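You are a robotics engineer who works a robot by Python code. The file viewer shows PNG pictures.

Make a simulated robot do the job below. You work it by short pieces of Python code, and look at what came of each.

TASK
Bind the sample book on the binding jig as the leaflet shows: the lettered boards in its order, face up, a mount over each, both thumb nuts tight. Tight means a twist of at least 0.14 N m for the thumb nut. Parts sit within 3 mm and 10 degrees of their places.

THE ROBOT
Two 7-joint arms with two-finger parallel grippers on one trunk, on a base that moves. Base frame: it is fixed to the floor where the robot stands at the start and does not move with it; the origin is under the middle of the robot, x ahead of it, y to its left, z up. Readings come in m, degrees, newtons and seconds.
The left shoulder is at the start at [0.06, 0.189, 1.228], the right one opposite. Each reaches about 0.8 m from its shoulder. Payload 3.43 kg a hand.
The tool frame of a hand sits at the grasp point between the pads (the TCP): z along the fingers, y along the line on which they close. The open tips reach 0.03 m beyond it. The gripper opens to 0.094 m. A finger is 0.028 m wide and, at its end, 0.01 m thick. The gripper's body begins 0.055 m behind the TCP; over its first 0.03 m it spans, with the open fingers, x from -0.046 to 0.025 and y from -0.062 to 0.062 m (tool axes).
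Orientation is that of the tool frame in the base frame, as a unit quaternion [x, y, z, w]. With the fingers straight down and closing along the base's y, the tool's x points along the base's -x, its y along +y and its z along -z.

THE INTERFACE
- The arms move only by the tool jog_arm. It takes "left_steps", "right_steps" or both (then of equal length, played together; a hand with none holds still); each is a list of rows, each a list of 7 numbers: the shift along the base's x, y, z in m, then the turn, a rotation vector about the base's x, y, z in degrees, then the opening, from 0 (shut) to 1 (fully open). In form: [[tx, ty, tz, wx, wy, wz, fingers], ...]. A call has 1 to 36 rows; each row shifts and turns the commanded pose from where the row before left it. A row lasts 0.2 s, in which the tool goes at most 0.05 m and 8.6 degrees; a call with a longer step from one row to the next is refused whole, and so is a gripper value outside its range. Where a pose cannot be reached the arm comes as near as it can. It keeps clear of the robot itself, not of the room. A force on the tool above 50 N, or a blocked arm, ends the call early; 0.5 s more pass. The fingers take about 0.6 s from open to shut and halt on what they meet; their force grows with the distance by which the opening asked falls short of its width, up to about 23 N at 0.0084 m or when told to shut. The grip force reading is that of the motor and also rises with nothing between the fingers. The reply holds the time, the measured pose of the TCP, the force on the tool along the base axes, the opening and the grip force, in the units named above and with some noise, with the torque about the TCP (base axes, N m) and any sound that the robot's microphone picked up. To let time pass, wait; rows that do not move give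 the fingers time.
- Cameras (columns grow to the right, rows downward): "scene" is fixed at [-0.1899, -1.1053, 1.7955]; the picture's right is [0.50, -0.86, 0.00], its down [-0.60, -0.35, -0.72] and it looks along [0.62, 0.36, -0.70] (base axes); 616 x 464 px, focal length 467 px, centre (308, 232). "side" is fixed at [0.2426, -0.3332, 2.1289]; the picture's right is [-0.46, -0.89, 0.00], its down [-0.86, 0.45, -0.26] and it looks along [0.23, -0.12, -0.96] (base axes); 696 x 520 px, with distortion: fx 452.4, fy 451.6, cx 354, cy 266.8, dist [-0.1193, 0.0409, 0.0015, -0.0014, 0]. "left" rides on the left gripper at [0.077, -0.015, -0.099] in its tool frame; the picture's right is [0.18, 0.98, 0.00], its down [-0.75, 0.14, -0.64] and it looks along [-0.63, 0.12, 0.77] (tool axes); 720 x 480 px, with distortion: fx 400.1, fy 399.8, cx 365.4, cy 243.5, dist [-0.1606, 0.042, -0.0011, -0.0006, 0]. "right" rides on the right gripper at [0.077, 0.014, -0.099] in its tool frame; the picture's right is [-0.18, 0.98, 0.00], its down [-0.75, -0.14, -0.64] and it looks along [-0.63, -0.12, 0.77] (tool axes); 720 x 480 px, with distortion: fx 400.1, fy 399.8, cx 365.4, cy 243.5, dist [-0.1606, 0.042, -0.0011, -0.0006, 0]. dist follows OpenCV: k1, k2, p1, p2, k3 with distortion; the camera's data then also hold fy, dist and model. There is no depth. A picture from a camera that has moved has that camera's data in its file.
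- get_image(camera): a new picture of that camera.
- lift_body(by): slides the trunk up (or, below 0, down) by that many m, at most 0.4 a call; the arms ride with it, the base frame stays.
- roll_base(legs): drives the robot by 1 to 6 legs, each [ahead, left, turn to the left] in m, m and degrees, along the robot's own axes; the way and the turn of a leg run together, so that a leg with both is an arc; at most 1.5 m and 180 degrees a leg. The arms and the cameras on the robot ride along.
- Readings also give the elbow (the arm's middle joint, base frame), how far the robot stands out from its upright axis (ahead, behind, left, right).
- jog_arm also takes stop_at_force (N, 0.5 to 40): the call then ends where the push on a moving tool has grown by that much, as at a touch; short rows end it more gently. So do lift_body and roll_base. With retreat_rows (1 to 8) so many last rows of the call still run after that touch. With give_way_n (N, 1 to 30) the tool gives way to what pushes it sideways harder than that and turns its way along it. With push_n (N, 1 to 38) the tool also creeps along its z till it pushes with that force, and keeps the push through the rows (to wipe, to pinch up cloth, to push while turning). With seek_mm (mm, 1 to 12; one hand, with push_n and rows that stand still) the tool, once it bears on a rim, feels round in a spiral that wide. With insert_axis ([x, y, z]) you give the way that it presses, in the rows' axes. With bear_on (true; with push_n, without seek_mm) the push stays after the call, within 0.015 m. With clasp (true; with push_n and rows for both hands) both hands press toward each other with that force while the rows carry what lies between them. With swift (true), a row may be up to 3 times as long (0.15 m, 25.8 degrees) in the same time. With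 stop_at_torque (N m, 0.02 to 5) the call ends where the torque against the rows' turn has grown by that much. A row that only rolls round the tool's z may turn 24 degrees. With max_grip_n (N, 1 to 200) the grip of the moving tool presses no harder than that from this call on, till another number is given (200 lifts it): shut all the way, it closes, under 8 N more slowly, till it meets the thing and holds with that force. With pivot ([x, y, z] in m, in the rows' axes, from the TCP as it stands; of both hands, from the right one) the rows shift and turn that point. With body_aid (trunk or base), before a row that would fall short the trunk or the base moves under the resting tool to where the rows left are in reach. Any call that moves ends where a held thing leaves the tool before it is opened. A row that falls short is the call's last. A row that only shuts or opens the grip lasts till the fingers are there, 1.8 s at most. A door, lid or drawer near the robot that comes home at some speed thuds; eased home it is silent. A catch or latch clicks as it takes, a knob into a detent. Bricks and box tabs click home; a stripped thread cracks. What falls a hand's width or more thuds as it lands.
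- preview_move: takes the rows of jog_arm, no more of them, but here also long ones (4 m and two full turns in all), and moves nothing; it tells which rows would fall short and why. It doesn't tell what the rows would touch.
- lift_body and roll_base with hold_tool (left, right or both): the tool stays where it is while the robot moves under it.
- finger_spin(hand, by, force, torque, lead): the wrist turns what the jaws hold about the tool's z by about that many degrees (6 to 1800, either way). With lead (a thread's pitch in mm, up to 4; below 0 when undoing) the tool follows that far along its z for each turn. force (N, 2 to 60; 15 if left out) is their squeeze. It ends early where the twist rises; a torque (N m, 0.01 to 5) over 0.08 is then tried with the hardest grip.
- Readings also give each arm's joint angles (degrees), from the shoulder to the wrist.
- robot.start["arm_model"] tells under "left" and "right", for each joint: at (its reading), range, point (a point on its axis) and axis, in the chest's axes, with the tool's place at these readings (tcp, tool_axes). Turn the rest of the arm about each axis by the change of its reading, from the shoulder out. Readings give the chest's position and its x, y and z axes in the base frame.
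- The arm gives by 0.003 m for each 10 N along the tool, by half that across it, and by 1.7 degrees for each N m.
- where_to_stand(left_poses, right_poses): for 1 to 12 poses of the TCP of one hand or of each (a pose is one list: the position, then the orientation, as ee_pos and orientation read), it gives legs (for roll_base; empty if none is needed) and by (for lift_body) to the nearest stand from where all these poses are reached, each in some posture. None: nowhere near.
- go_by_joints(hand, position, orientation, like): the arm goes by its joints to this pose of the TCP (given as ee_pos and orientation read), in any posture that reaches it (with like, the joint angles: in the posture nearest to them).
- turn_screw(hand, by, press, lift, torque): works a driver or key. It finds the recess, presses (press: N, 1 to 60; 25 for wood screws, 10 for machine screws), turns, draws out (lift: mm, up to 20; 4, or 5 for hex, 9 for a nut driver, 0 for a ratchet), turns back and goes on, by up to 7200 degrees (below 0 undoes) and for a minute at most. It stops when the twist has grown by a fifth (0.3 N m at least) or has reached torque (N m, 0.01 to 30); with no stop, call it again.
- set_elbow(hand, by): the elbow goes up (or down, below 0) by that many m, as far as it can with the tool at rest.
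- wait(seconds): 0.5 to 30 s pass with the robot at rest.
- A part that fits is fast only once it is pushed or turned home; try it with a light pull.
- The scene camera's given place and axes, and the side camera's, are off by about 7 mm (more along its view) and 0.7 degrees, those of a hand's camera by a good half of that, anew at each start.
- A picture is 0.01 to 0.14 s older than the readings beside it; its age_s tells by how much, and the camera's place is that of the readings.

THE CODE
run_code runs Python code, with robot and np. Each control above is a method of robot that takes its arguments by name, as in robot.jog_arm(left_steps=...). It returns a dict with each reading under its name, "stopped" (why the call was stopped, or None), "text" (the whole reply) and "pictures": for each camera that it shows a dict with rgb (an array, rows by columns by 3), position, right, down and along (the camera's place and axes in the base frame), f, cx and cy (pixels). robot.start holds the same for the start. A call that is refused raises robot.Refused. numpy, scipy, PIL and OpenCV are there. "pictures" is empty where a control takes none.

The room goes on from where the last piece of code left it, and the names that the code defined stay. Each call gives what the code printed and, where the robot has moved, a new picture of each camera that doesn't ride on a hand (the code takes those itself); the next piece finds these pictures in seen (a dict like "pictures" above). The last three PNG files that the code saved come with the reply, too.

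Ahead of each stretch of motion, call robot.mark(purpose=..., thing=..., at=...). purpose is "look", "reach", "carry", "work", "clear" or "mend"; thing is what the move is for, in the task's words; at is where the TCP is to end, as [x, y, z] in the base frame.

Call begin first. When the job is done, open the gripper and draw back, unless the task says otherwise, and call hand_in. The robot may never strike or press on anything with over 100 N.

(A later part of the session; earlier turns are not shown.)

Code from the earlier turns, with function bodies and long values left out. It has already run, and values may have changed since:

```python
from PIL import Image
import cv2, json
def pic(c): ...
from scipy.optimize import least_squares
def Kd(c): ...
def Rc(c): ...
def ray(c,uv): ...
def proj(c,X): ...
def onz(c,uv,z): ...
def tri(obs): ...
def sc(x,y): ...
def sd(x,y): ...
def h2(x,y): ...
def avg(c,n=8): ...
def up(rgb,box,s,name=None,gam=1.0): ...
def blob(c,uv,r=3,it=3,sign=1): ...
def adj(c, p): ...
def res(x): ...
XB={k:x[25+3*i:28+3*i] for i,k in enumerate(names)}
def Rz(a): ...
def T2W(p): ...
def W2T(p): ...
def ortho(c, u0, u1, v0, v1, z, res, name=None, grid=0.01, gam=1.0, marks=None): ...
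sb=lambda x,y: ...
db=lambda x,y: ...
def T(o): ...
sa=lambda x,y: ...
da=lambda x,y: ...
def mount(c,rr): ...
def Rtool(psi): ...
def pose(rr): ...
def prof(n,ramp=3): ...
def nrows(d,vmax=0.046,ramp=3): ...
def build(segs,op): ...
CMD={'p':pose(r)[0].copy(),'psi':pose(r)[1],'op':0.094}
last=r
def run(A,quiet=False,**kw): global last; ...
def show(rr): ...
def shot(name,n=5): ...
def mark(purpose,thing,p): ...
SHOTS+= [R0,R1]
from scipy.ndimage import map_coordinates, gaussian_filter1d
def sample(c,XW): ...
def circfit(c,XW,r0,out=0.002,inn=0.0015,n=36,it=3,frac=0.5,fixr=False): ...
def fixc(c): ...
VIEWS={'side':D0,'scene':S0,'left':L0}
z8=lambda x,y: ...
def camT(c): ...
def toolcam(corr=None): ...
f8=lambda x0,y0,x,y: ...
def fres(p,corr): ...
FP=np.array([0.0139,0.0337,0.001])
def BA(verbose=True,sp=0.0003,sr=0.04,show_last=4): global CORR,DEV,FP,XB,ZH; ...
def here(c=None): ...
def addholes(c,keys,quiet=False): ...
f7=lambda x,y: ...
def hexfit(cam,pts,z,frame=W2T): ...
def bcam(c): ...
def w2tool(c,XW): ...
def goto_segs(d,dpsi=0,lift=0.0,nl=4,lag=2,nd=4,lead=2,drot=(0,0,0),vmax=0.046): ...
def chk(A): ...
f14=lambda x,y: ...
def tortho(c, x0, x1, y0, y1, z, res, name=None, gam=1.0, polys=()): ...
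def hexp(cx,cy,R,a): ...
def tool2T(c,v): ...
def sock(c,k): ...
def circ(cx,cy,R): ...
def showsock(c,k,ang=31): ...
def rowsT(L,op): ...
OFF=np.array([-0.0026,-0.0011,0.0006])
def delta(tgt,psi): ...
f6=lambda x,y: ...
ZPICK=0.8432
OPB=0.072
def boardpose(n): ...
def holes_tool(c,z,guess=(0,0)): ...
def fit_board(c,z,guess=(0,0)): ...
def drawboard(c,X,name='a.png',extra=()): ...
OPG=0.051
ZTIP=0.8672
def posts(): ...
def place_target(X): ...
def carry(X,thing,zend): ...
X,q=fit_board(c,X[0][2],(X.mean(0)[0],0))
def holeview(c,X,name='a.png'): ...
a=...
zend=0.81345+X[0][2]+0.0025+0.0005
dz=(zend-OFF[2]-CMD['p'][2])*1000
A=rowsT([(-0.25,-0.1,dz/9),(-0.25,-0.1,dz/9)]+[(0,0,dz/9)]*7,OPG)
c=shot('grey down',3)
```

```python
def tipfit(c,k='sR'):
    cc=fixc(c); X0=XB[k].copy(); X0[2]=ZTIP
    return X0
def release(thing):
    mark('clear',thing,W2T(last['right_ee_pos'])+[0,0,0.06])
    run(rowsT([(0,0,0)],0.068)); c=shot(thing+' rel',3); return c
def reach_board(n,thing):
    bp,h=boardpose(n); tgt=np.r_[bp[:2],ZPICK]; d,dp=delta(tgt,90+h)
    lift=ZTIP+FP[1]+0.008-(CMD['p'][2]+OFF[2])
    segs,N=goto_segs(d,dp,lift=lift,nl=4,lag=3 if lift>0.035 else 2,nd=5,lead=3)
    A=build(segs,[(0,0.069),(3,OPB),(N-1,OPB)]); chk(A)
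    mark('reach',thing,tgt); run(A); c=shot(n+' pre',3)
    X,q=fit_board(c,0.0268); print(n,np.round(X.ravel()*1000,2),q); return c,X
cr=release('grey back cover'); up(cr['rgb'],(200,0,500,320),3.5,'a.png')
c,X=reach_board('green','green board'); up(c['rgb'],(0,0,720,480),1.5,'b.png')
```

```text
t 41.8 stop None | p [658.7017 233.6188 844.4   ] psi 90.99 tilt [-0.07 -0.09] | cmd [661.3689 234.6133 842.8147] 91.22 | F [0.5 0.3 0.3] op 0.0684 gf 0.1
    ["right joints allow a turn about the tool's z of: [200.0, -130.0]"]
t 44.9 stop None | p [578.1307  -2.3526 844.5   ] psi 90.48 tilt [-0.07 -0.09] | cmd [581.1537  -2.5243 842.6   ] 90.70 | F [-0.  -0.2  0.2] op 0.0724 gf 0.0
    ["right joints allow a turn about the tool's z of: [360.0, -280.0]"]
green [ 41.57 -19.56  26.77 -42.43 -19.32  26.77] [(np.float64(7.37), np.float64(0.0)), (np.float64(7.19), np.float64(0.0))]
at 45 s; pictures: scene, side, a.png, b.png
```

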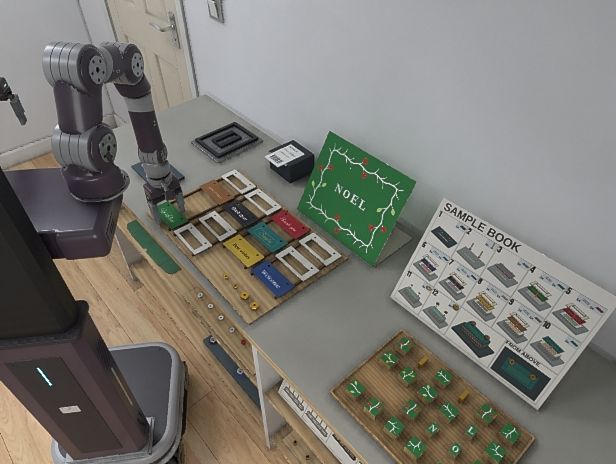

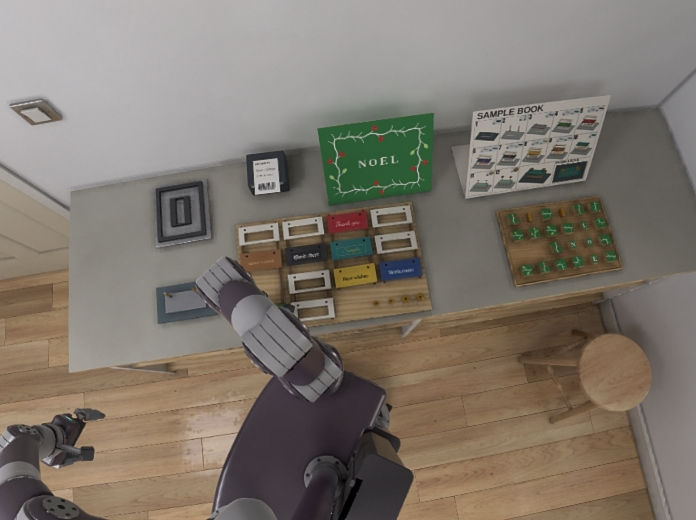

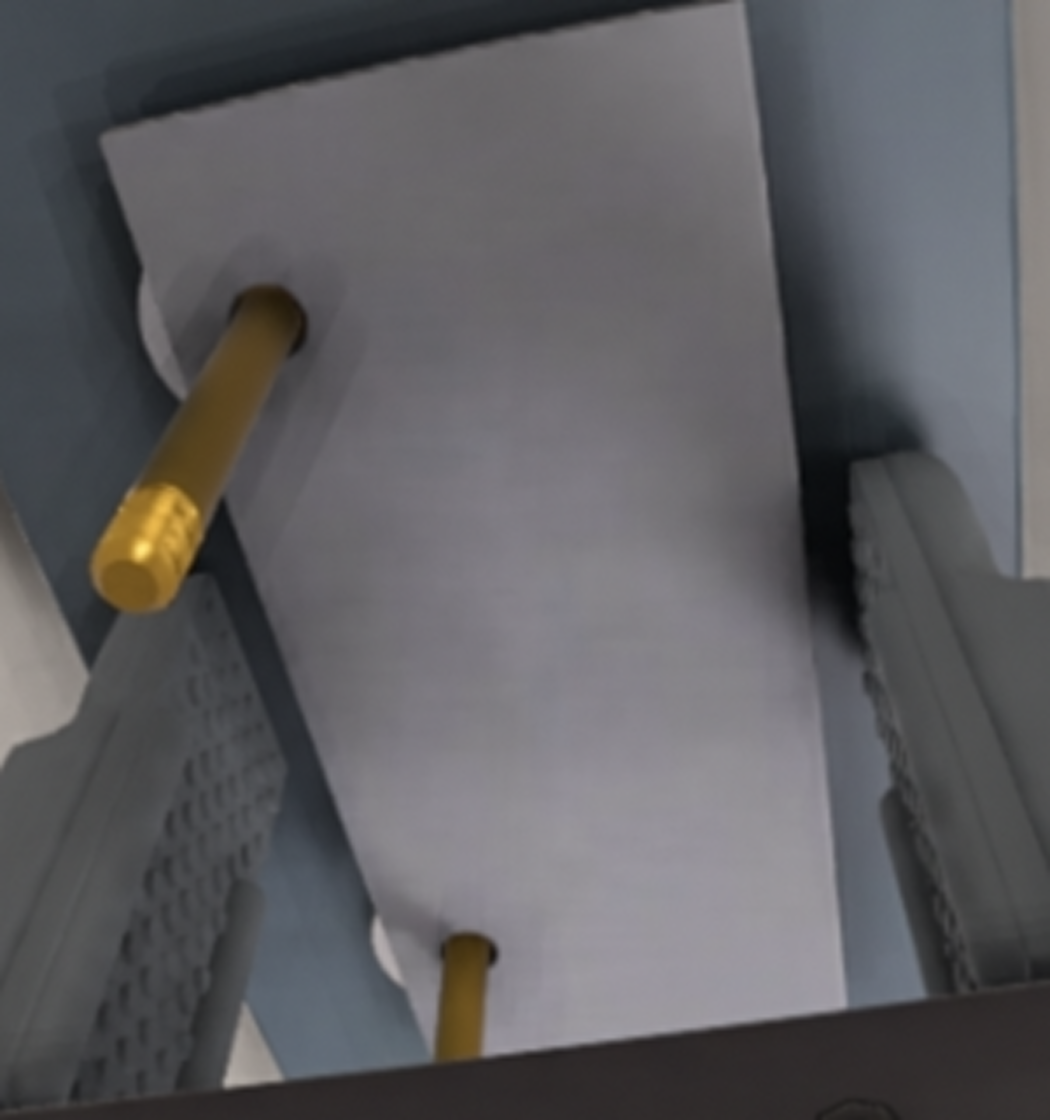

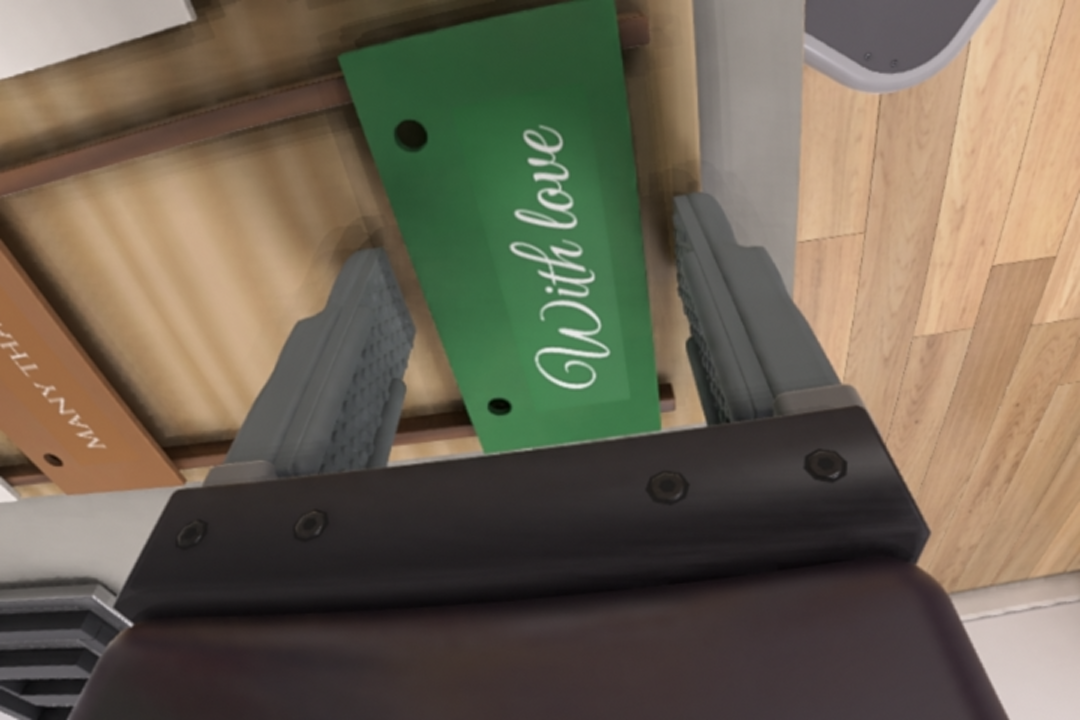

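```python
def edgefit(tc,P0,P1,nrm,z,rng=0.002,n=24):
    """strongest colour edge across the segment P0-P1 (tool xy at depth z); returns pixel points"""
    ts=np.linspace(0,1,n); s=np.arange(-rng,rng,0.00005); out=[]
    for t in ts:
        B=np.array(P0)+(np.array(P1)-np.array(P0))*t; Q=np.c_[B+np.outer(s,nrm),np.full(len(s),z)]
        g=np.linalg.norm(gaussian_filter1d(sample(tc,Q),3,axis=0,order=1,mode='nearest'),axis=1)
        out.append(proj(tc,Q[np.argmax(g)])[0])
    return np.array(out)
def tip_px(c,Xh,ztip):
    tc=toolcam();tc['rgb']=c['rgb']
    o=circfit(tc,[Xh[0],Xh[1],ztip],0.002,out=0.0005,inn=0.0005,frac=0.9,it=3); return o
def relview(c,X,zs,name='a.png'):
    """overlay for a released board: zs = expected depth of its top in the tool frame"""
    tc=toolcam(); a=up(c['rgb'],(200,0,500,320),3.5,gam=0.8).copy()
    def dr(P3,col): cv2.polylines(a,[np.round(((proj(tc,P3)+.5-[200,0])*3.5-.5)*16).astype(np.int32)],True,col,1,cv2.LINE_AA,4)
    m=X.mean(0); ex=(X[0]-X[1])[:2]/0.084; ey=np.array([-ex[1],ex[0]])
    rect=[m[:2]+a_*ex+b*ey for a_,b in[(t,-.01) for t in np.linspace(-.062,.062,12)]+[(.062,t) for t in np.linspace(-.01,.048,8)]+[(t,.048) for t in np.linspace(.062,-.062,12)]]
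    dr(np.c_[rect,np.full(len(rect),zs)],(255,0,0))
    for x in X: dr(np.c_[circ(x[0],x[1],0.0036),np.full(48,zs)],(255,0,0))
    t=w2tool(c,XB['sR']+[0,0,ZTIP-XB['sR'][2]]); dr(np.c_[circ(t[0],t[1],0.002),np.full(48,t[2])],(0,255,255))
    if name: Image.fromarray(a).save(name)
    return a
Xg=np.array([[40.6852,-18.912,26.9],[-43.3146,-19.0736,26.9]])/1000
relview(cr,Xg,0.0272)
tc=toolcam(); tp=np.array((200+131/3.5-.5,581/3.5-.5))
for z in(-0.0215,-0.0225,-0.0235,-0.0245): print(z,onz(tc,tp,z)*1000)
def grip_board(n,c,X):
    assert abs(X.mean(0)[1]+0.019)<0.003 and 0.0245<X[0][2]<0.0288,X
    run(rowsT([(0,0,0)],OPG)); c=shot(n+' grip',3); X,q=fit_board(c,X[0][2],(X.mean(0)[0],0)); print(np.round(X.ravel()*1000,2),q)
    assert 0.055<last['right_opening']<0.059
    return X
def hover_check(n,X,tgt,psi):
    c=shot(n+' hover',4); X2,q=fit_board(c,X[0][2],(X.mean(0)[0],0)); print('held',np.round(X2.ravel()*1000,2),q)
    a=camT(c); b=pose(last); e=[tgt-a[0],tgt-b[0]]
    print('to go: cam',np.round(e[0]*1000,2),'tcp',np.round(e[1]*1000,2),'psi',round(psi-a[1],2),round(psi-b[1],2),'tilt',np.round(a[2],2))
    holeview(c,X,'b.png'); return c,X2,(e[0]+e[1])/2,psi-(a[1]+b[1])/2
X=grip_board('green',c,X)
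tgt,psi,A=carry(X,'green board onto the posts',0.8135+0.003+0.0319)
c,X2,e,ep=hover_check('green',X,tgt,psi)
```

```text
-0.0215 [[ 39.9025 -19.7284 -21.5   ]]
-0.0225 [[ 40.3746 -19.2673 -22.5   ]]
-0.0235 [[ 40.8467 -18.8062 -23.5   ]]
-0.0245 [[ 41.3188 -18.3451 -24.5   ]]
t 45.9 stop None | p [577.8413  -2.1375 844.4   ] psi 90.48 tilt [-0.2  -0.28] | cmd [581.1537  -2.5243 842.6   ] 90.70 | F [ 0.3 -0.1 -0.1] op 0.0573 gf 13.5
    ["right joints allow a turn about the tool's z of: [360.0, -280.0]"]
[ 41.77 -18.8   26.51 -42.23 -18.91  26.51] [(np.float64(7.39), np.float64(0.01)), (np.float64(7.19), np.float64(0.01))]
t 48.2 stop None | p [660.1185 236.7815 903.3   ] psi 91.06 tilt [ 0.03 -0.16] | cmd [661.9293 235.8751 901.6137] 91.19 | F [0.5 0.6 0.4] op 0.0573 gf 13.8
    ["right joints allow a turn about the tool's z of: [200.0, -130.0]"]
held [ 41.72 -18.86  26.78 -42.28 -18.94  26.78] [(np.float64(7.55), np.float64(0.03)), (np.float64(7.37), np.float64(0.08))]
to go: cam [ 0.47 -0.74 -1.16] tcp [-0.79 -2.01 -1.09] psi 0.04 0.03 tilt [ 0.06 -0.25]
at 48 s; pictures: scene, side, a.png, b.png
```

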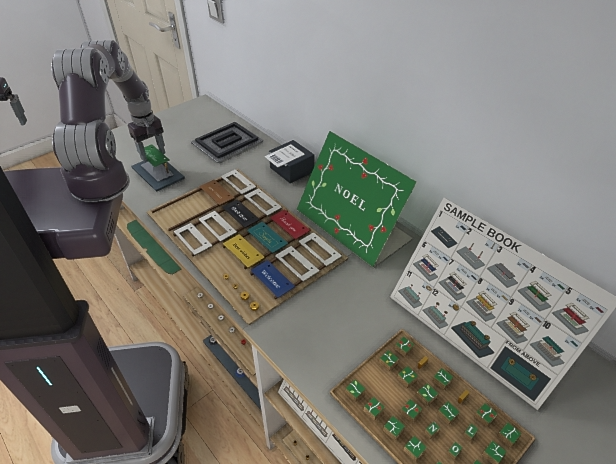

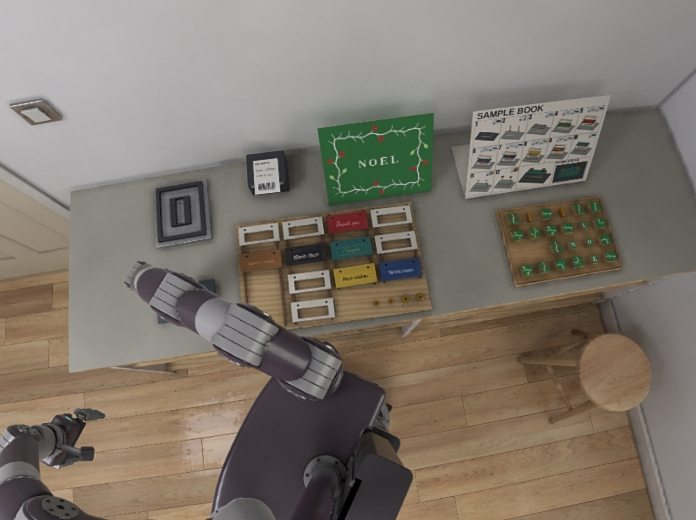

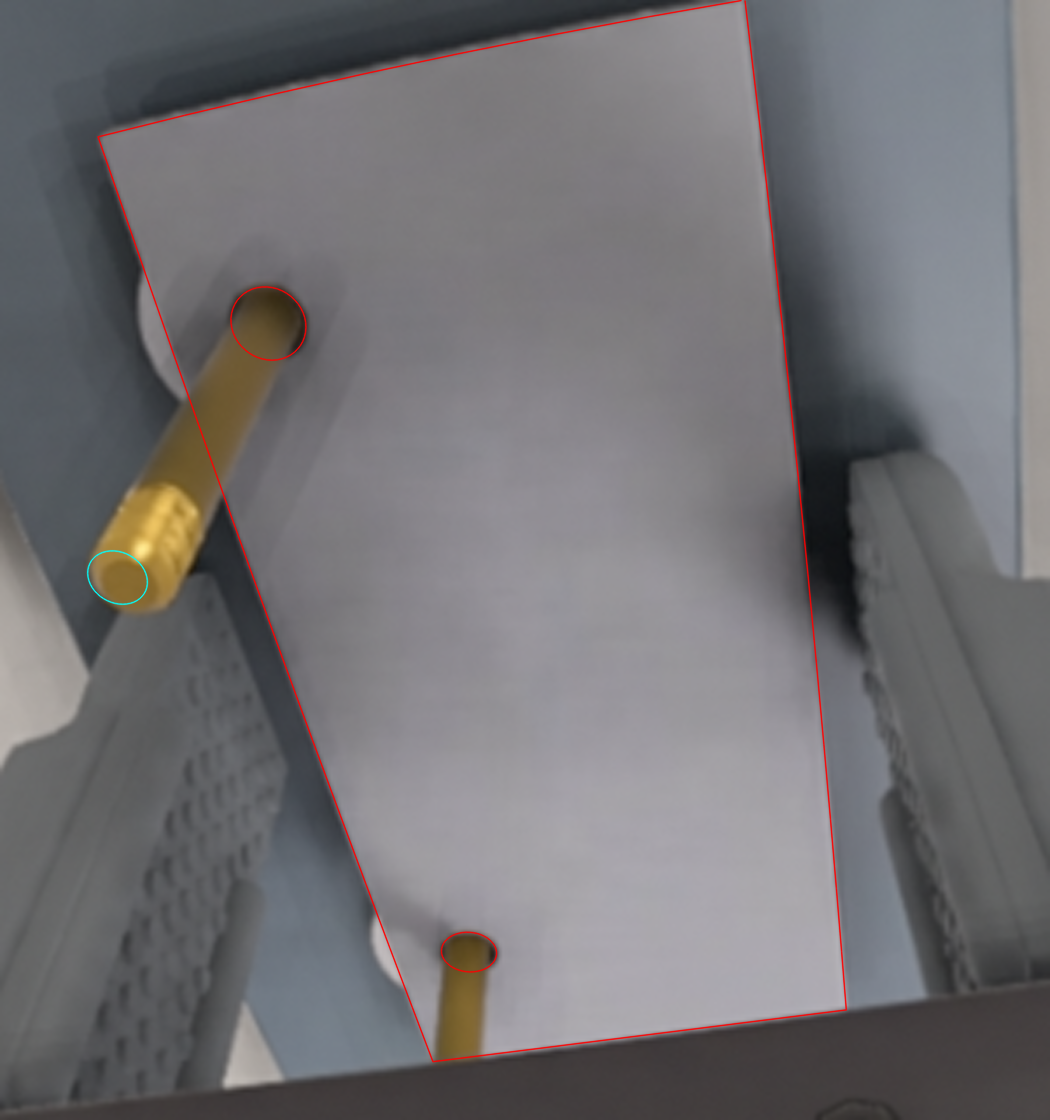

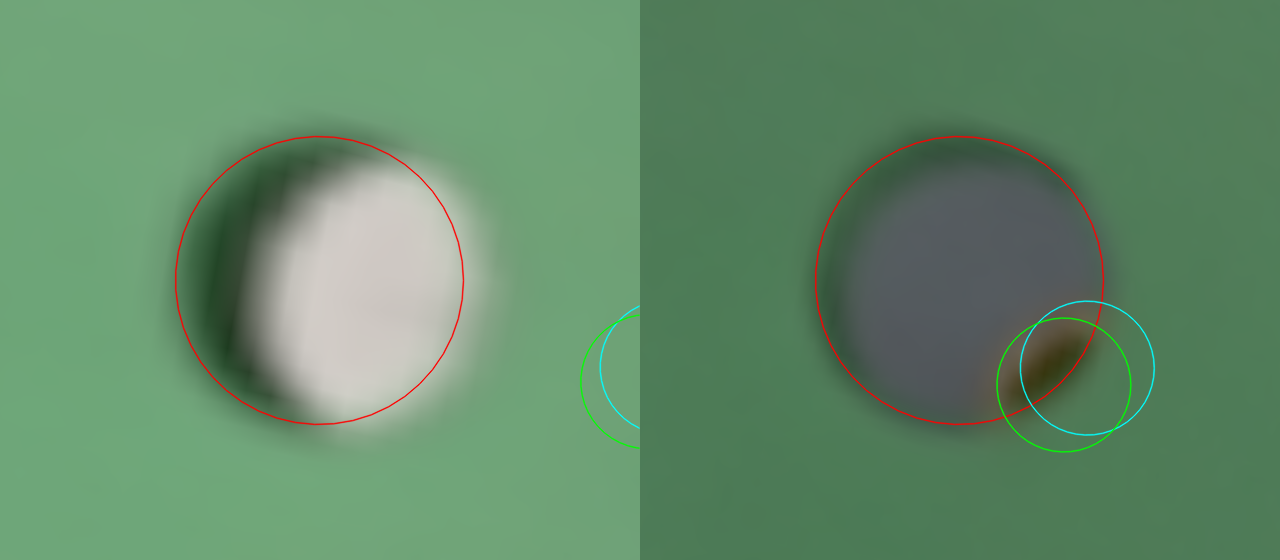

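```python
STACK=0.81345+0.003
def thread(n,X,corr,dpsi=0):
    zend=STACK+FP[1]+0.0005; dz=(zend-OFF[2]-CMD['p'][2])*1000
    L=[(corr[0],corr[1],-2.5,dpsi),(0,0,-3),(0,0,-3.5)]; rest=dz+9
    k=int(np.ceil(-rest/5.0)); L+=[(0,0,rest/k)]*k
    run(rowsT(L,OPG),stop_at_force=3.5); c=shot(n+' down',3); print('cam',np.round(camT(c)[0]*1000,2))
    return c
c=thread('green',X,(0,-0.5)); relview(c,X,X[0][2]);
```

```text
t 51.1 stop None | p [658.1483 235.7574 849.3   ] psi 91.06 tilt [ 0.03 -0.16] | cmd [661.9293 235.3751 848.2468] 91.19 | F [0.  0.2 0.9] op 0.0573 gf 14.0
    ["right joints allow a turn about the tool's z of: [200.0, -130.0]"]
cam [659.54 234.04 848.09]
at 51 s; pictures: scene, side, a.png
```

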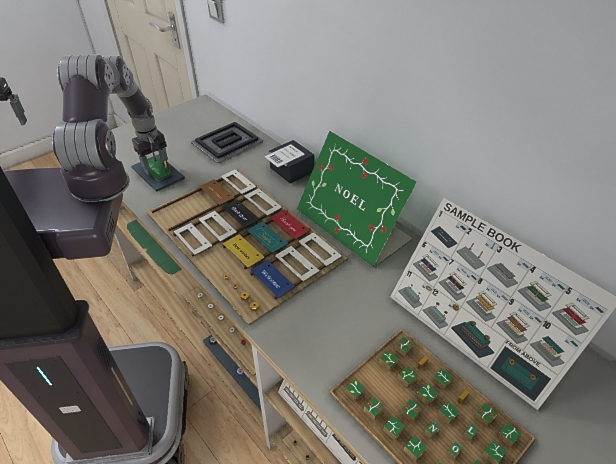

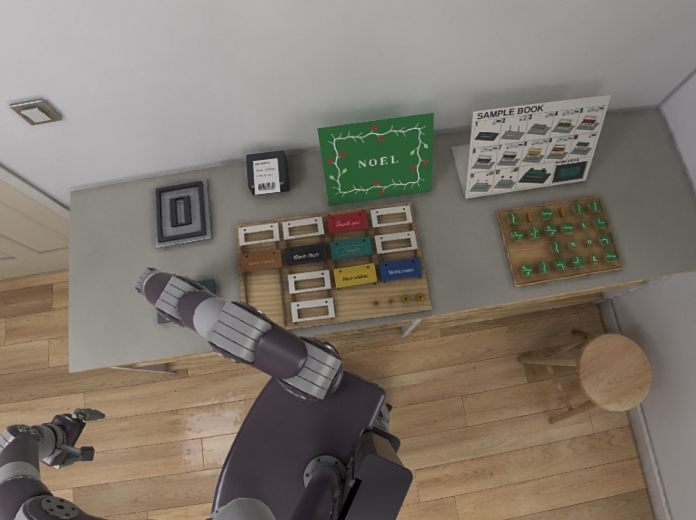

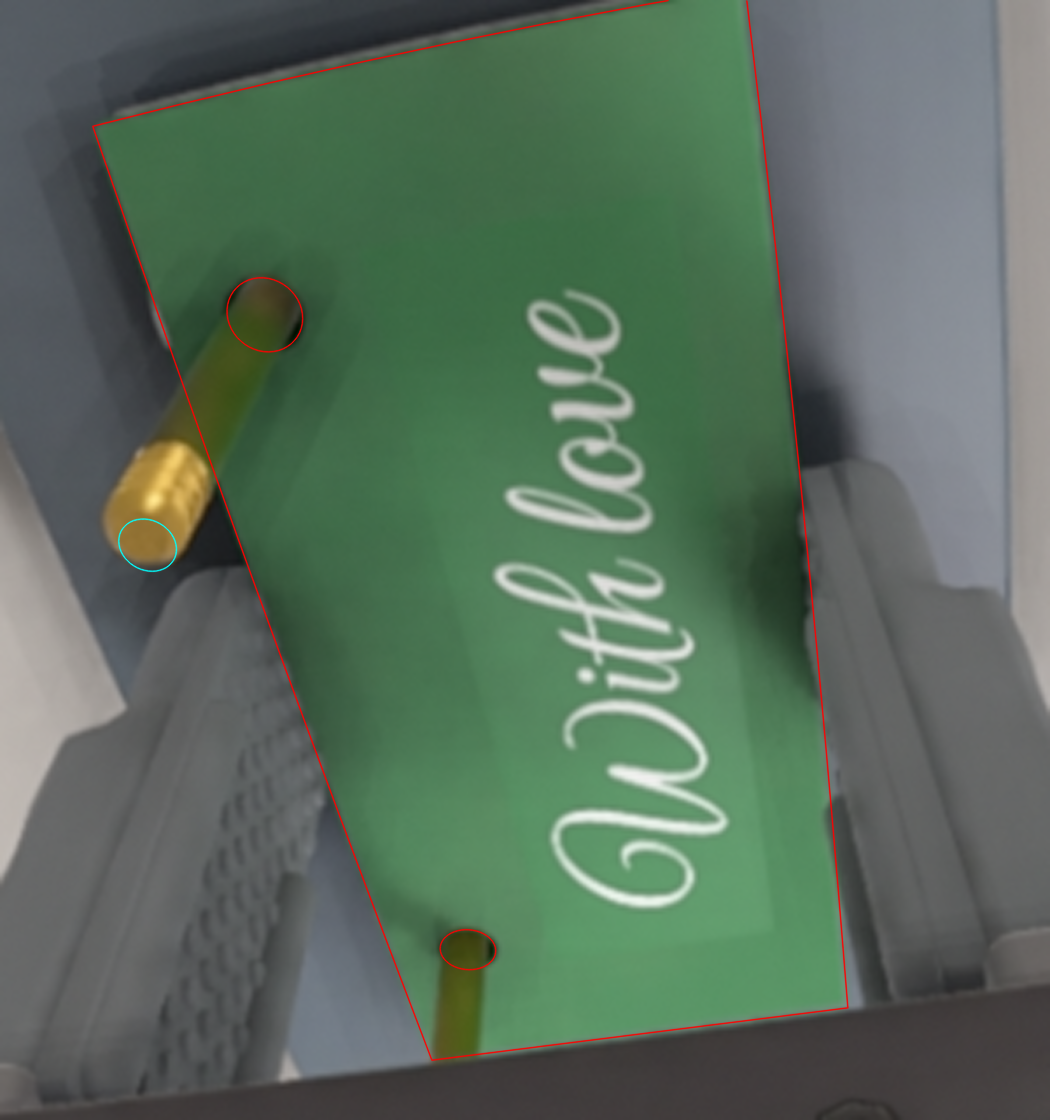

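```python
def fit_rel(c,X,z0):
    tc=toolcam();tc['rgb']=c['rgb']; m=X.mean(0)
    B=edgefit(tc,(m[0]+0.058,m[1]-0.01),(m[0]-0.03,m[1]-0.01),(0,1),z0,0.0012,30)
    F=edgefit(tc,(m[0]+0.058,m[1]+0.048),(m[0]-0.05,m[1]+0.048),(0,1),z0,0.0012,30)
    def f(p):
        b=onz(tc,B,p[0]);fr=onz(tc,F,p[0])
        return np.r_[b[:,1]-(p[1]-0.029+p[2]*b[:,0]),fr[:,1]-(p[1]+0.029+p[2]*fr[:,0])]
    s=least_squares(f,[z0,0,0],loss='cauchy',f_scale=0.0001,x_scale=1e-3)
    return s.x,np.median(np.abs(s.fun))
RELS=[]
def release2(thing,X):
    c0=SHOTS[-1]; c=release(thing); p,e=fit_rel(c,X,X[0][2]+0.003)
    zt=np.mean([camT(c)[0][2],camT(c0)[0][2],pose(last)[0][2],CMD['p'][2]+OFF[2]])
    print('released: depth',round(p[0]*1000,2),'y',round(p[1]*1000,2),'turn',round(np.degrees(p[2]),2),'err',round(e*1000,2),'top z',round((zt-p[0])*1000,2))
    relview(c,X,p[0],'a.png'); RELS.append((thing,c,p,zt)); return zt-p[0]
print(fit_rel(cr,Xg,0.027))
top=release2('green board',X)
c,X=reach_board('m31','first mount'); up(c['rgb'],(0,0,720,480),1.5,'b.png')
```

```text
(array([0.0273, 0.    , 0.0012]), np.float64(4.4218667737660686e-05))
t 51.8 stop None | p [658.1821 235.6633 849.2   ] psi 91.06 tilt [-0.04 -0.25] | cmd [661.9293 235.3751 848.2468] 91.19 | F [-0.2 -1.   1.4] op 0.0682 gf 0.0
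    ["right joints allow a turn about the tool's z of: [200.0, -130.0]"]
released: depth 29.27 y -0.16 turn -0.08 err 0.05 top z 819.26
t 55.4 stop None | p [ 577.6645 -141.6635  846.    ] psi 89.18 tilt [-0.13 -0.19] | cmd [ 581.1714 -140.3847  842.6   ] 88.98 | F [-0.6  0.3 -0.1] op 0.0712 gf 0.0
    ["right joints allow a turn about the tool's z of: [270.0, -100.0]"]
m31 [ 41.4  -20.15  28.36 -42.6  -20.37  28.36] [(np.float64(7.14), np.float64(0.0)), (np.float64(7.03), np.float64(0.05))]
at 55 s; pictures: scene, side, a.png, b.png
```

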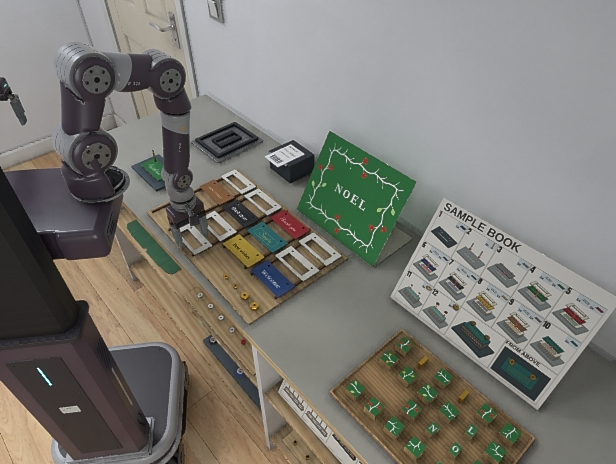

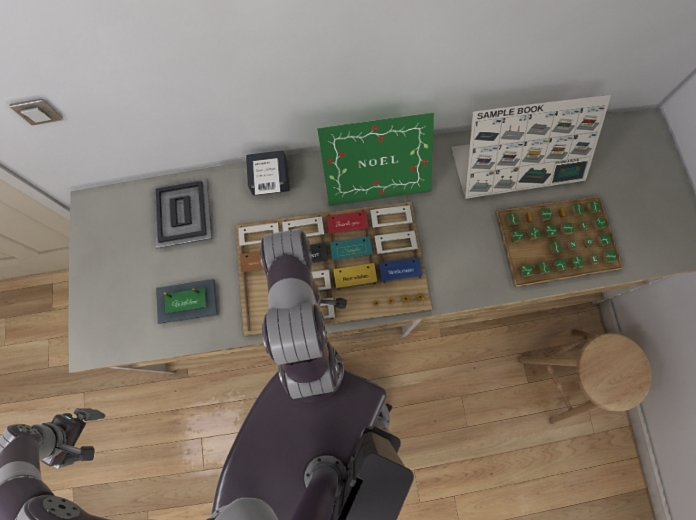

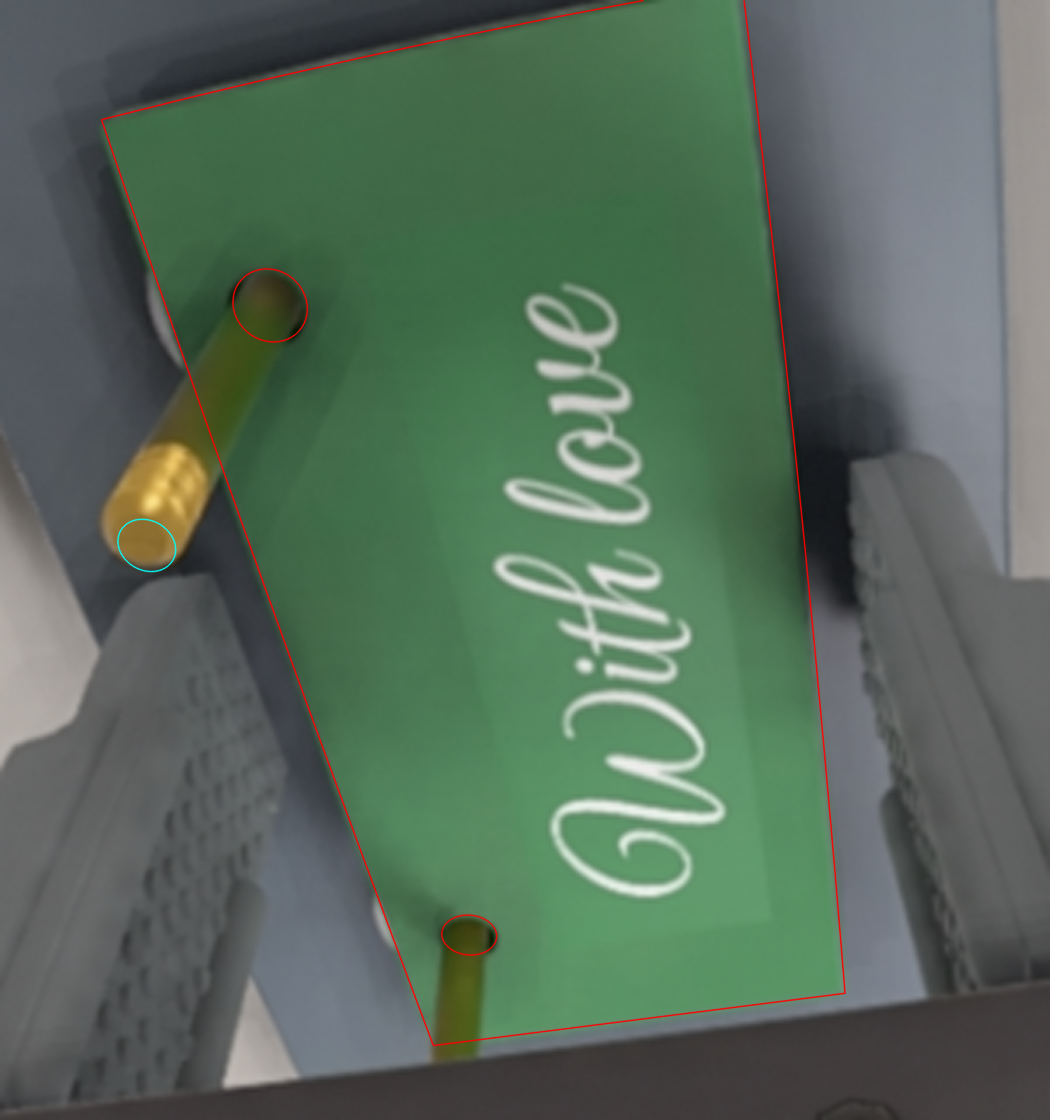

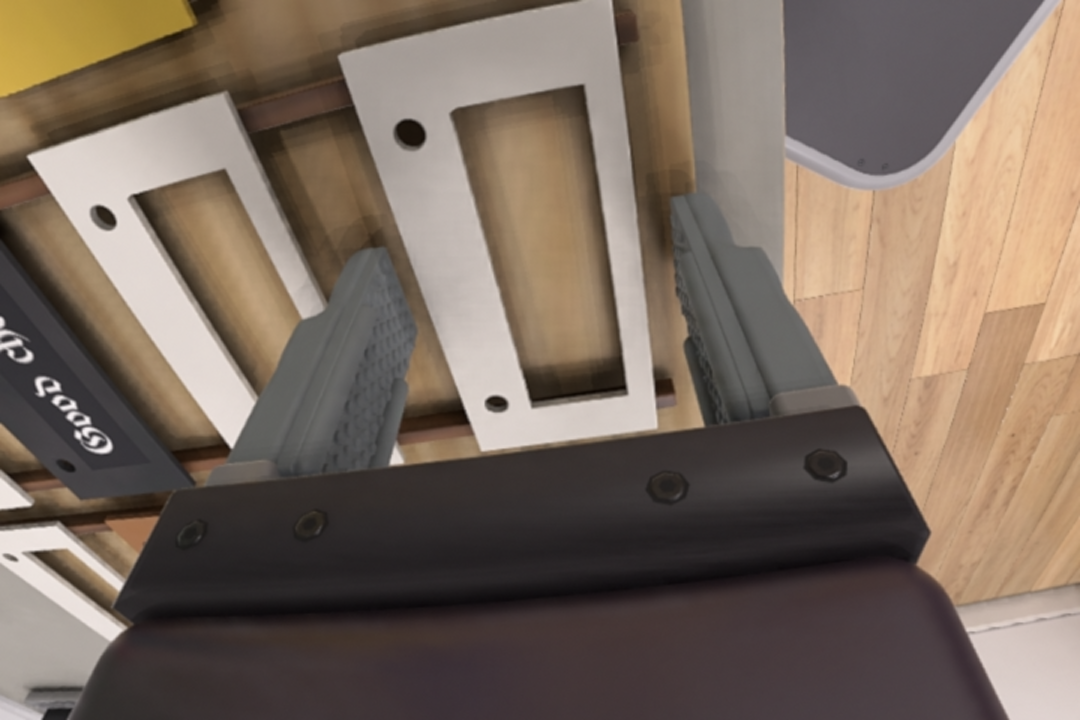

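```python
STACK=0.8193
def grip_board(n,c,X):
    assert abs(X.mean(0)[1]+0.019)<0.003 and 0.0245<X[0][2]<0.030,X
    A=rowsT([(0,0,0)],OPG)
    if X[0][2]>0.0279:
        A=np.vstack([rowsT([(-(X.mean(0)[1]+0.019)*700,0,-(X[0][2]-0.0270)*1000)],0.067),A])
    run(A); c=shot(n+' grip',3); X,q=fit_board(c,X[0][2],(X.mean(0)[0],0)); print(np.round(X.ravel()*1000,2),q)
    assert 0.055<last['right_opening']<0.059
    return X
X=grip_board('m31',c,X)
tgt,psi,A=carry(X,'first mount onto the posts',STACK+0.0324)
c,X2,e,ep=hover_check('m31',X,tgt,psi)
```

```text
t 56.8 stop None | p [ 579.2313 -140.9963  844.2   ] psi 89.08 tilt [-0.16 -0.03] | cmd [ 582.054  -140.3847  841.2413] 88.98 | F [ 0.2  0.2 -0.1] op 0.0572 gf 13.7
    ["right joints allow a turn about the tool's z of: [270.0, -100.0]"]
[ 41.77 -18.74  26.41 -42.23 -18.99  26.41] [(np.float64(7.3), np.float64(0.01)), (np.float64(7.21), np.float64(0.02))]
t 59.8 stop None | p [658.4715 235.4483 905.    ] psi 91.40 tilt [-0.06 -0.09] | cmd [661.9207 235.8482 901.5057] 91.28 | F [ 0.1  0.3 -0.7] op 0.0572 gf 13.3
    ["right joints allow a turn about the tool's z of: [200.0, -130.0]"]
held [ 41.62 -18.84  26.66 -42.38 -19.01  26.66] [(np.float64(7.27), np.float64(0.01)), (np.float64(7.25), np.float64(0.0))]
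to go: cam [ 0.15  0.22 -1.56] tcp [ 0.85 -0.7  -2.89] psi -0.05 -0.22 tilt [-0.09 -0.15]
at 60 s; pictures: scene, side, b.png
```

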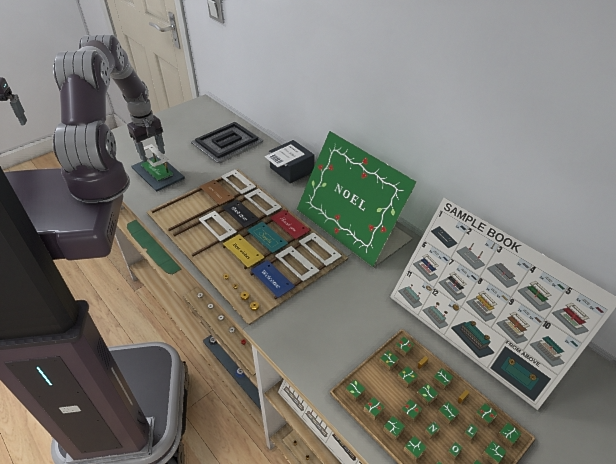

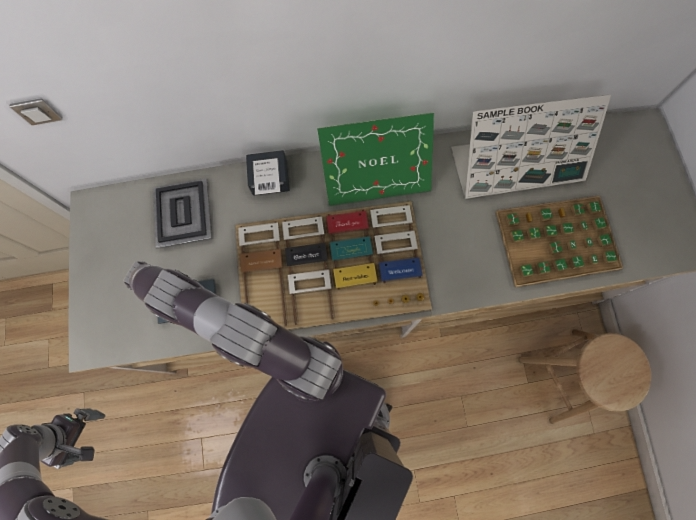

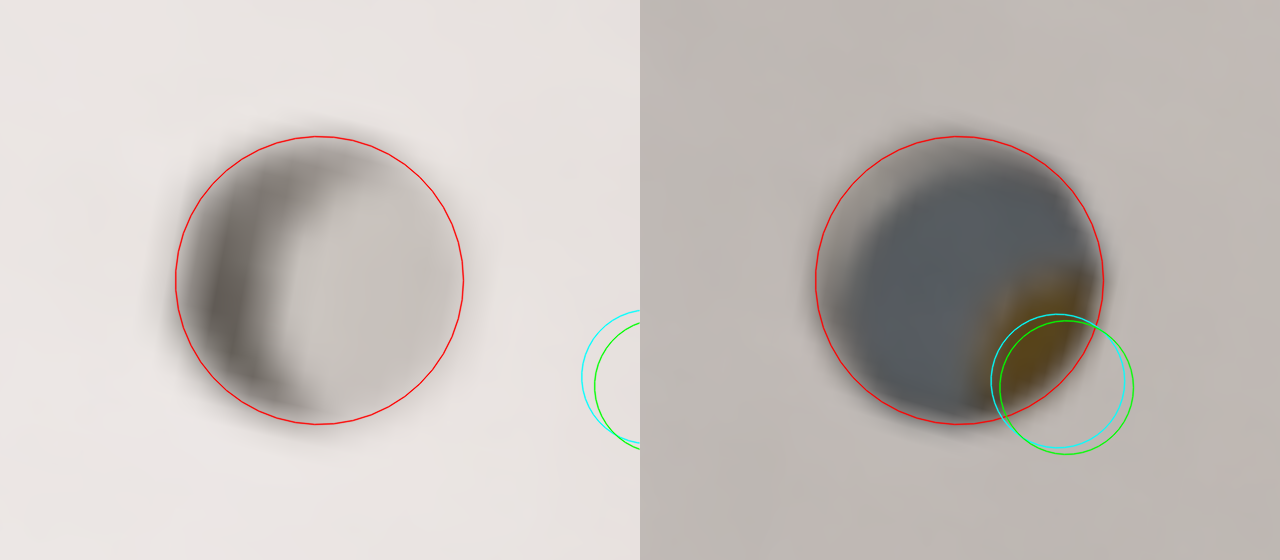

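```python
def post_in_hole(c,X,zt):
    """fit the post's silhouette (R 3 mm, 1 mm under the tip) seen through the near hole; returns offset (tool xy, m)"""
    tc=toolcam();tc['rgb']=c['rgb']; g=np.arange(-0.0032,0.00321,0.0001); gx,gy=np.meshgrid(g,g); m=np.hypot(gx,gy)<0.003
    Q=np.c_[X[0][0]+gx[m],X[0][1]+gy[m],np.full(m.sum(),X[0][2])]; S=sample(tc,Q)
    o=tc['position']; Q2=o+(Q-o)*((zt+0.001-o[2])/(X[0][2]-o[2])); Qb=o+(Q-o)*((X[0][2]+0.003-o[2])/(X[0][2]-o[2]))
    keep=np.hypot(*(Qb[:,:2]-X[0][:2]).T)<0.003
    y=(S[:,0]-S[:,2])/(S.sum(1)+30)
    rr=np.hypot(gx[m],gy[m]); bgd=np.clip((rr-0.0022)/0.0008,0,1)**2
    best=[]
    for dx in np.arange(-.002,.00201,.0001):
        for dy in np.arange(-.002,.00201,.0001):
            d=np.hypot(Q2[:,0]-X[0][0]-dx,Q2[:,1]-X[0][1]-dy); f=1/(1+np.exp((d-0.0028)/0.0003))
            M=np.c_[np.ones(len(f)),f,bgd,f*bgd][keep]; s,*_=np.linalg.lstsq(M,y[keep],rcond=None)
            if s[1]>0: best.append((np.sqrt(np.mean((M@s-y[keep])**2)),dx,dy,s[1]))
    best.sort(); return best[0]
for nm_ in('grey hover','green hover','m31 hover'):
    s_=[s for s in SHOTS if s['name']==nm_][0]; Xs,_=fit_board(s_,0.0267,(-0.001,0))
    zt=(camT(s_)[0][2]+pose(s_['rr'])[0][2])/2-ZTIP
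    b=post_in_hole(s_,Xs,zt); print(nm_,round(zt*1000,1),'post - hole (u,v) mm',np.round([-b[2]*1000,-b[1]*1000],2),round(b[0],4),round(b[3],3))
up(c['rgb'],(0,0,720,480),1.5,'a.png')
```

```text
grey hover 35.2 post - hole (u,v) mm [-0.4 -1. ] 0.0092 0.38
green hover 36.1 post - hole (u,v) mm [-0.7 -0.5] 0.0052 0.224
m31 hover 37.1 post - hole (u,v) mm [ 0.6 -0.3] 0.0097 0.4
at 60 s; pictures: a.png
```

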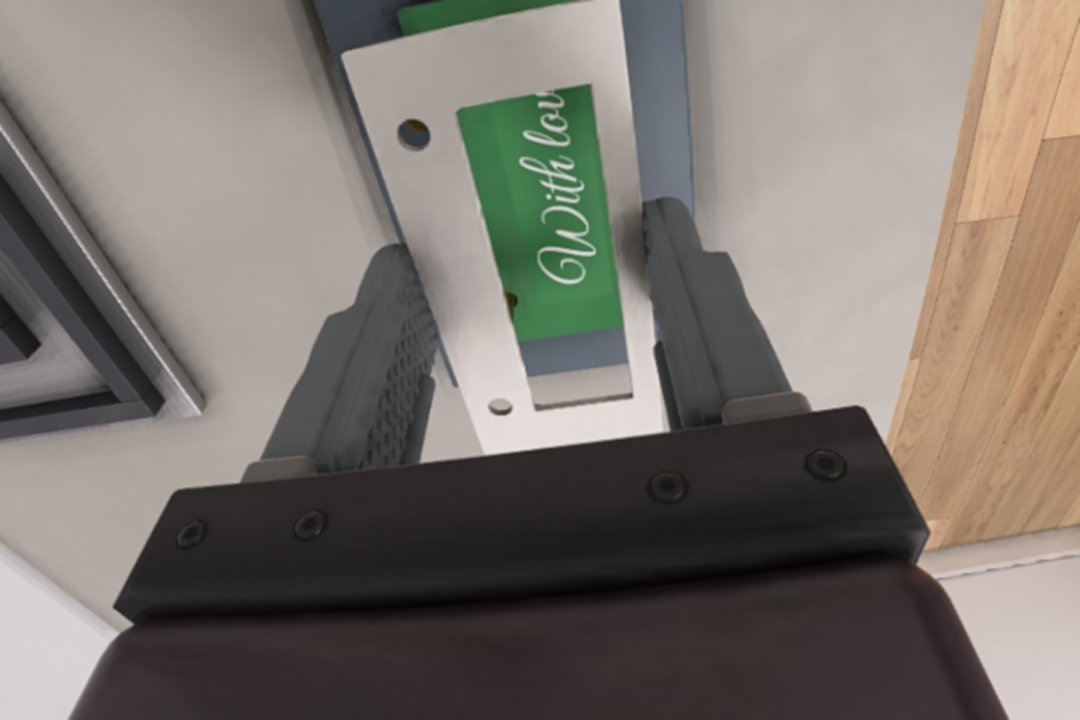

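```python
c=thread('m31',X,(0.2,-0.3)); relview(c,X,X[0][2]);
```

```text
t 62.6 stop None | p [659.8639 235.4158 853.3   ] psi 91.40 tilt [-0.06 -0.09] | cmd [662.1207 235.5482 851.0968] 91.28 | F [0.  0.2 0.1] op 0.0572 gf 13.7
    ["right joints allow a turn about the tool's z of: [200.0, -130.0]"]
cam [659.71 234.81 851.32]
at 63 s; pictures: scene, side, a.png
```

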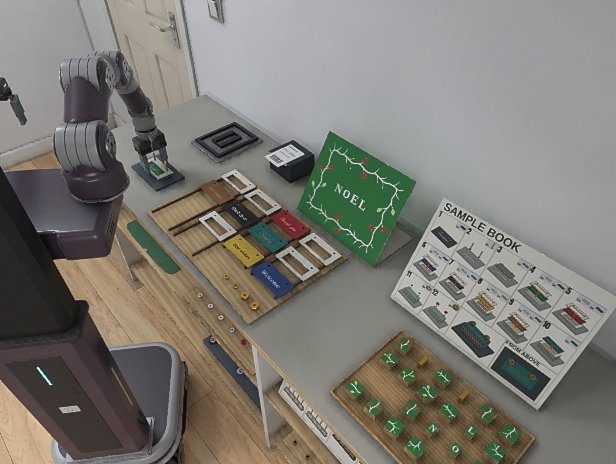

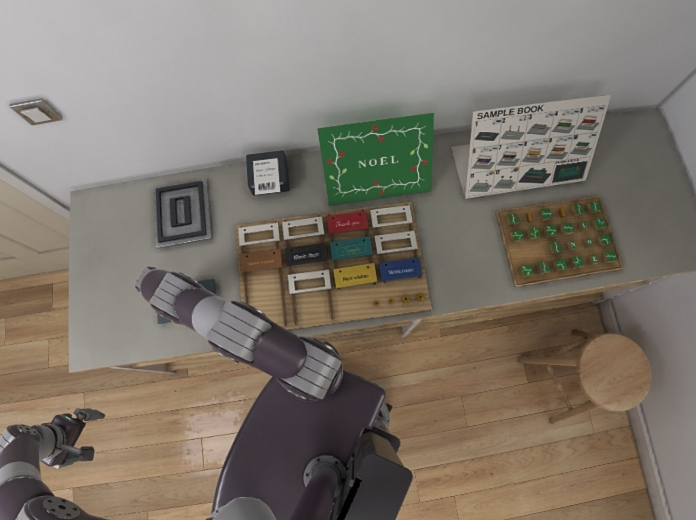

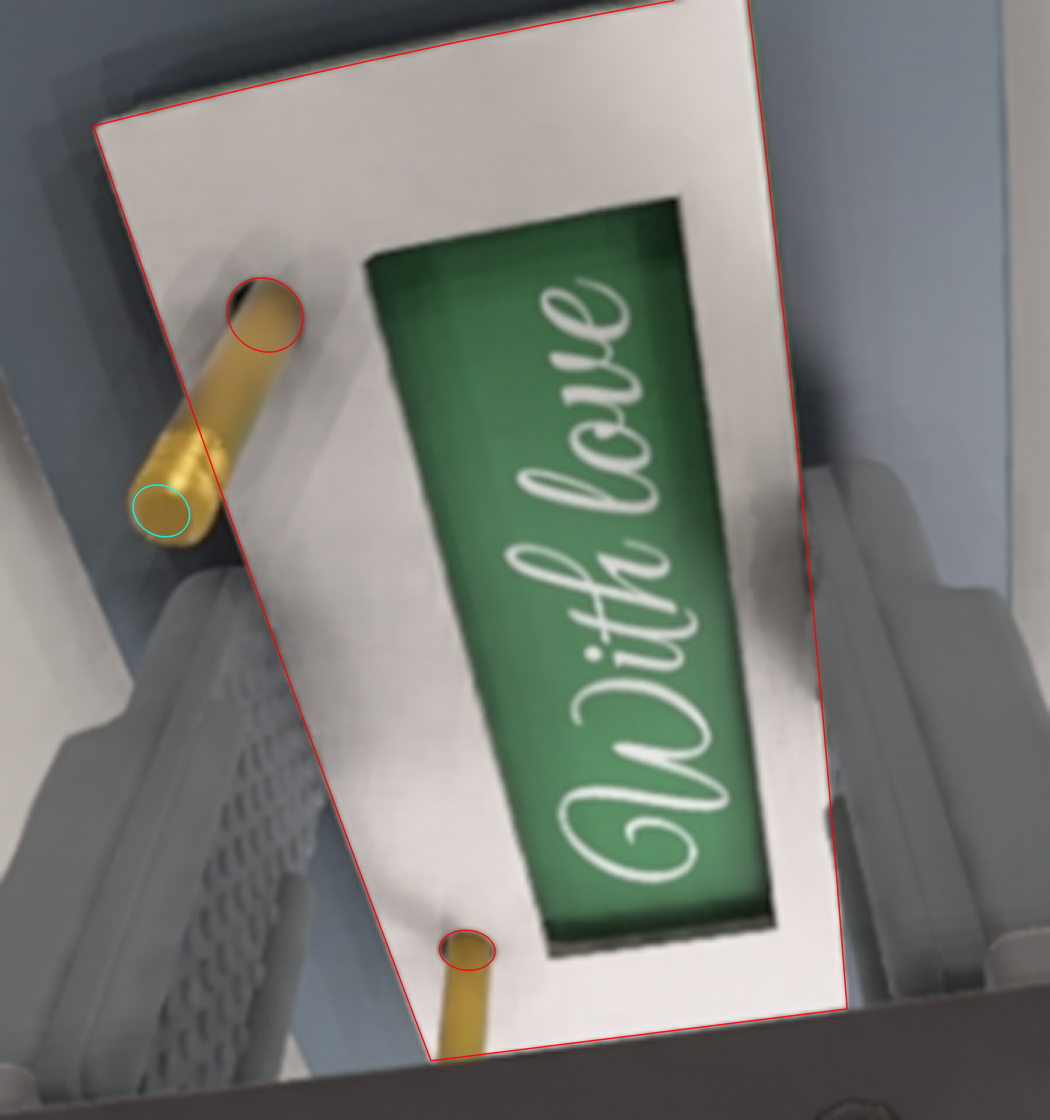

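```python
top=release2('first mount',X)
OFF=np.array([-0.0023,-0.0008,0.0008])
c,X=reach_board('red','red board'); up(c['rgb'],(0,0,720,480),1.5,'b.png'); print(last['right_joint angles'],last['chest position'])
```

```text
t 63.2 stop None | p [659.8976 235.3216 853.4   ] psi 91.40 tilt [-0.22 -0.12] | cmd [662.1207 235.5482 851.0968] 91.28 | F [-0.   0.3 -0.2] op 0.0683 gf 0.0
    ["right joints allow a turn about the tool's z of: [200.0, -130.0]"]
released: depth 29.01 y -0.01 turn 0.17 err 0.06 top z 822.96
t 67.7 stop None | p [ 837.2997 -279.7222  845.3   ] psi 90.32 tilt [0. 0.] | cmd [ 839.1833 -278.5072  842.4   ] 90.30 | F [0.9 0.5 0.1] op 0.0721 gf 0.0
    ["right joints allow a turn about the tool's z of: [270.0, -60.0]"]
red [ 41.64 -18.45  27.17 -42.36 -18.86  27.17] [(np.float64(7.25), np.float64(0.01)), (np.float64(7.17), np.float64(0.05))]
[73.3, 57.7, 39.3, 49.9, 0.1, 33.0, -106.6] [0.1545, -0.1591, 1.2268]
at 68 s; pictures: scene, side, a.png, b.png
```

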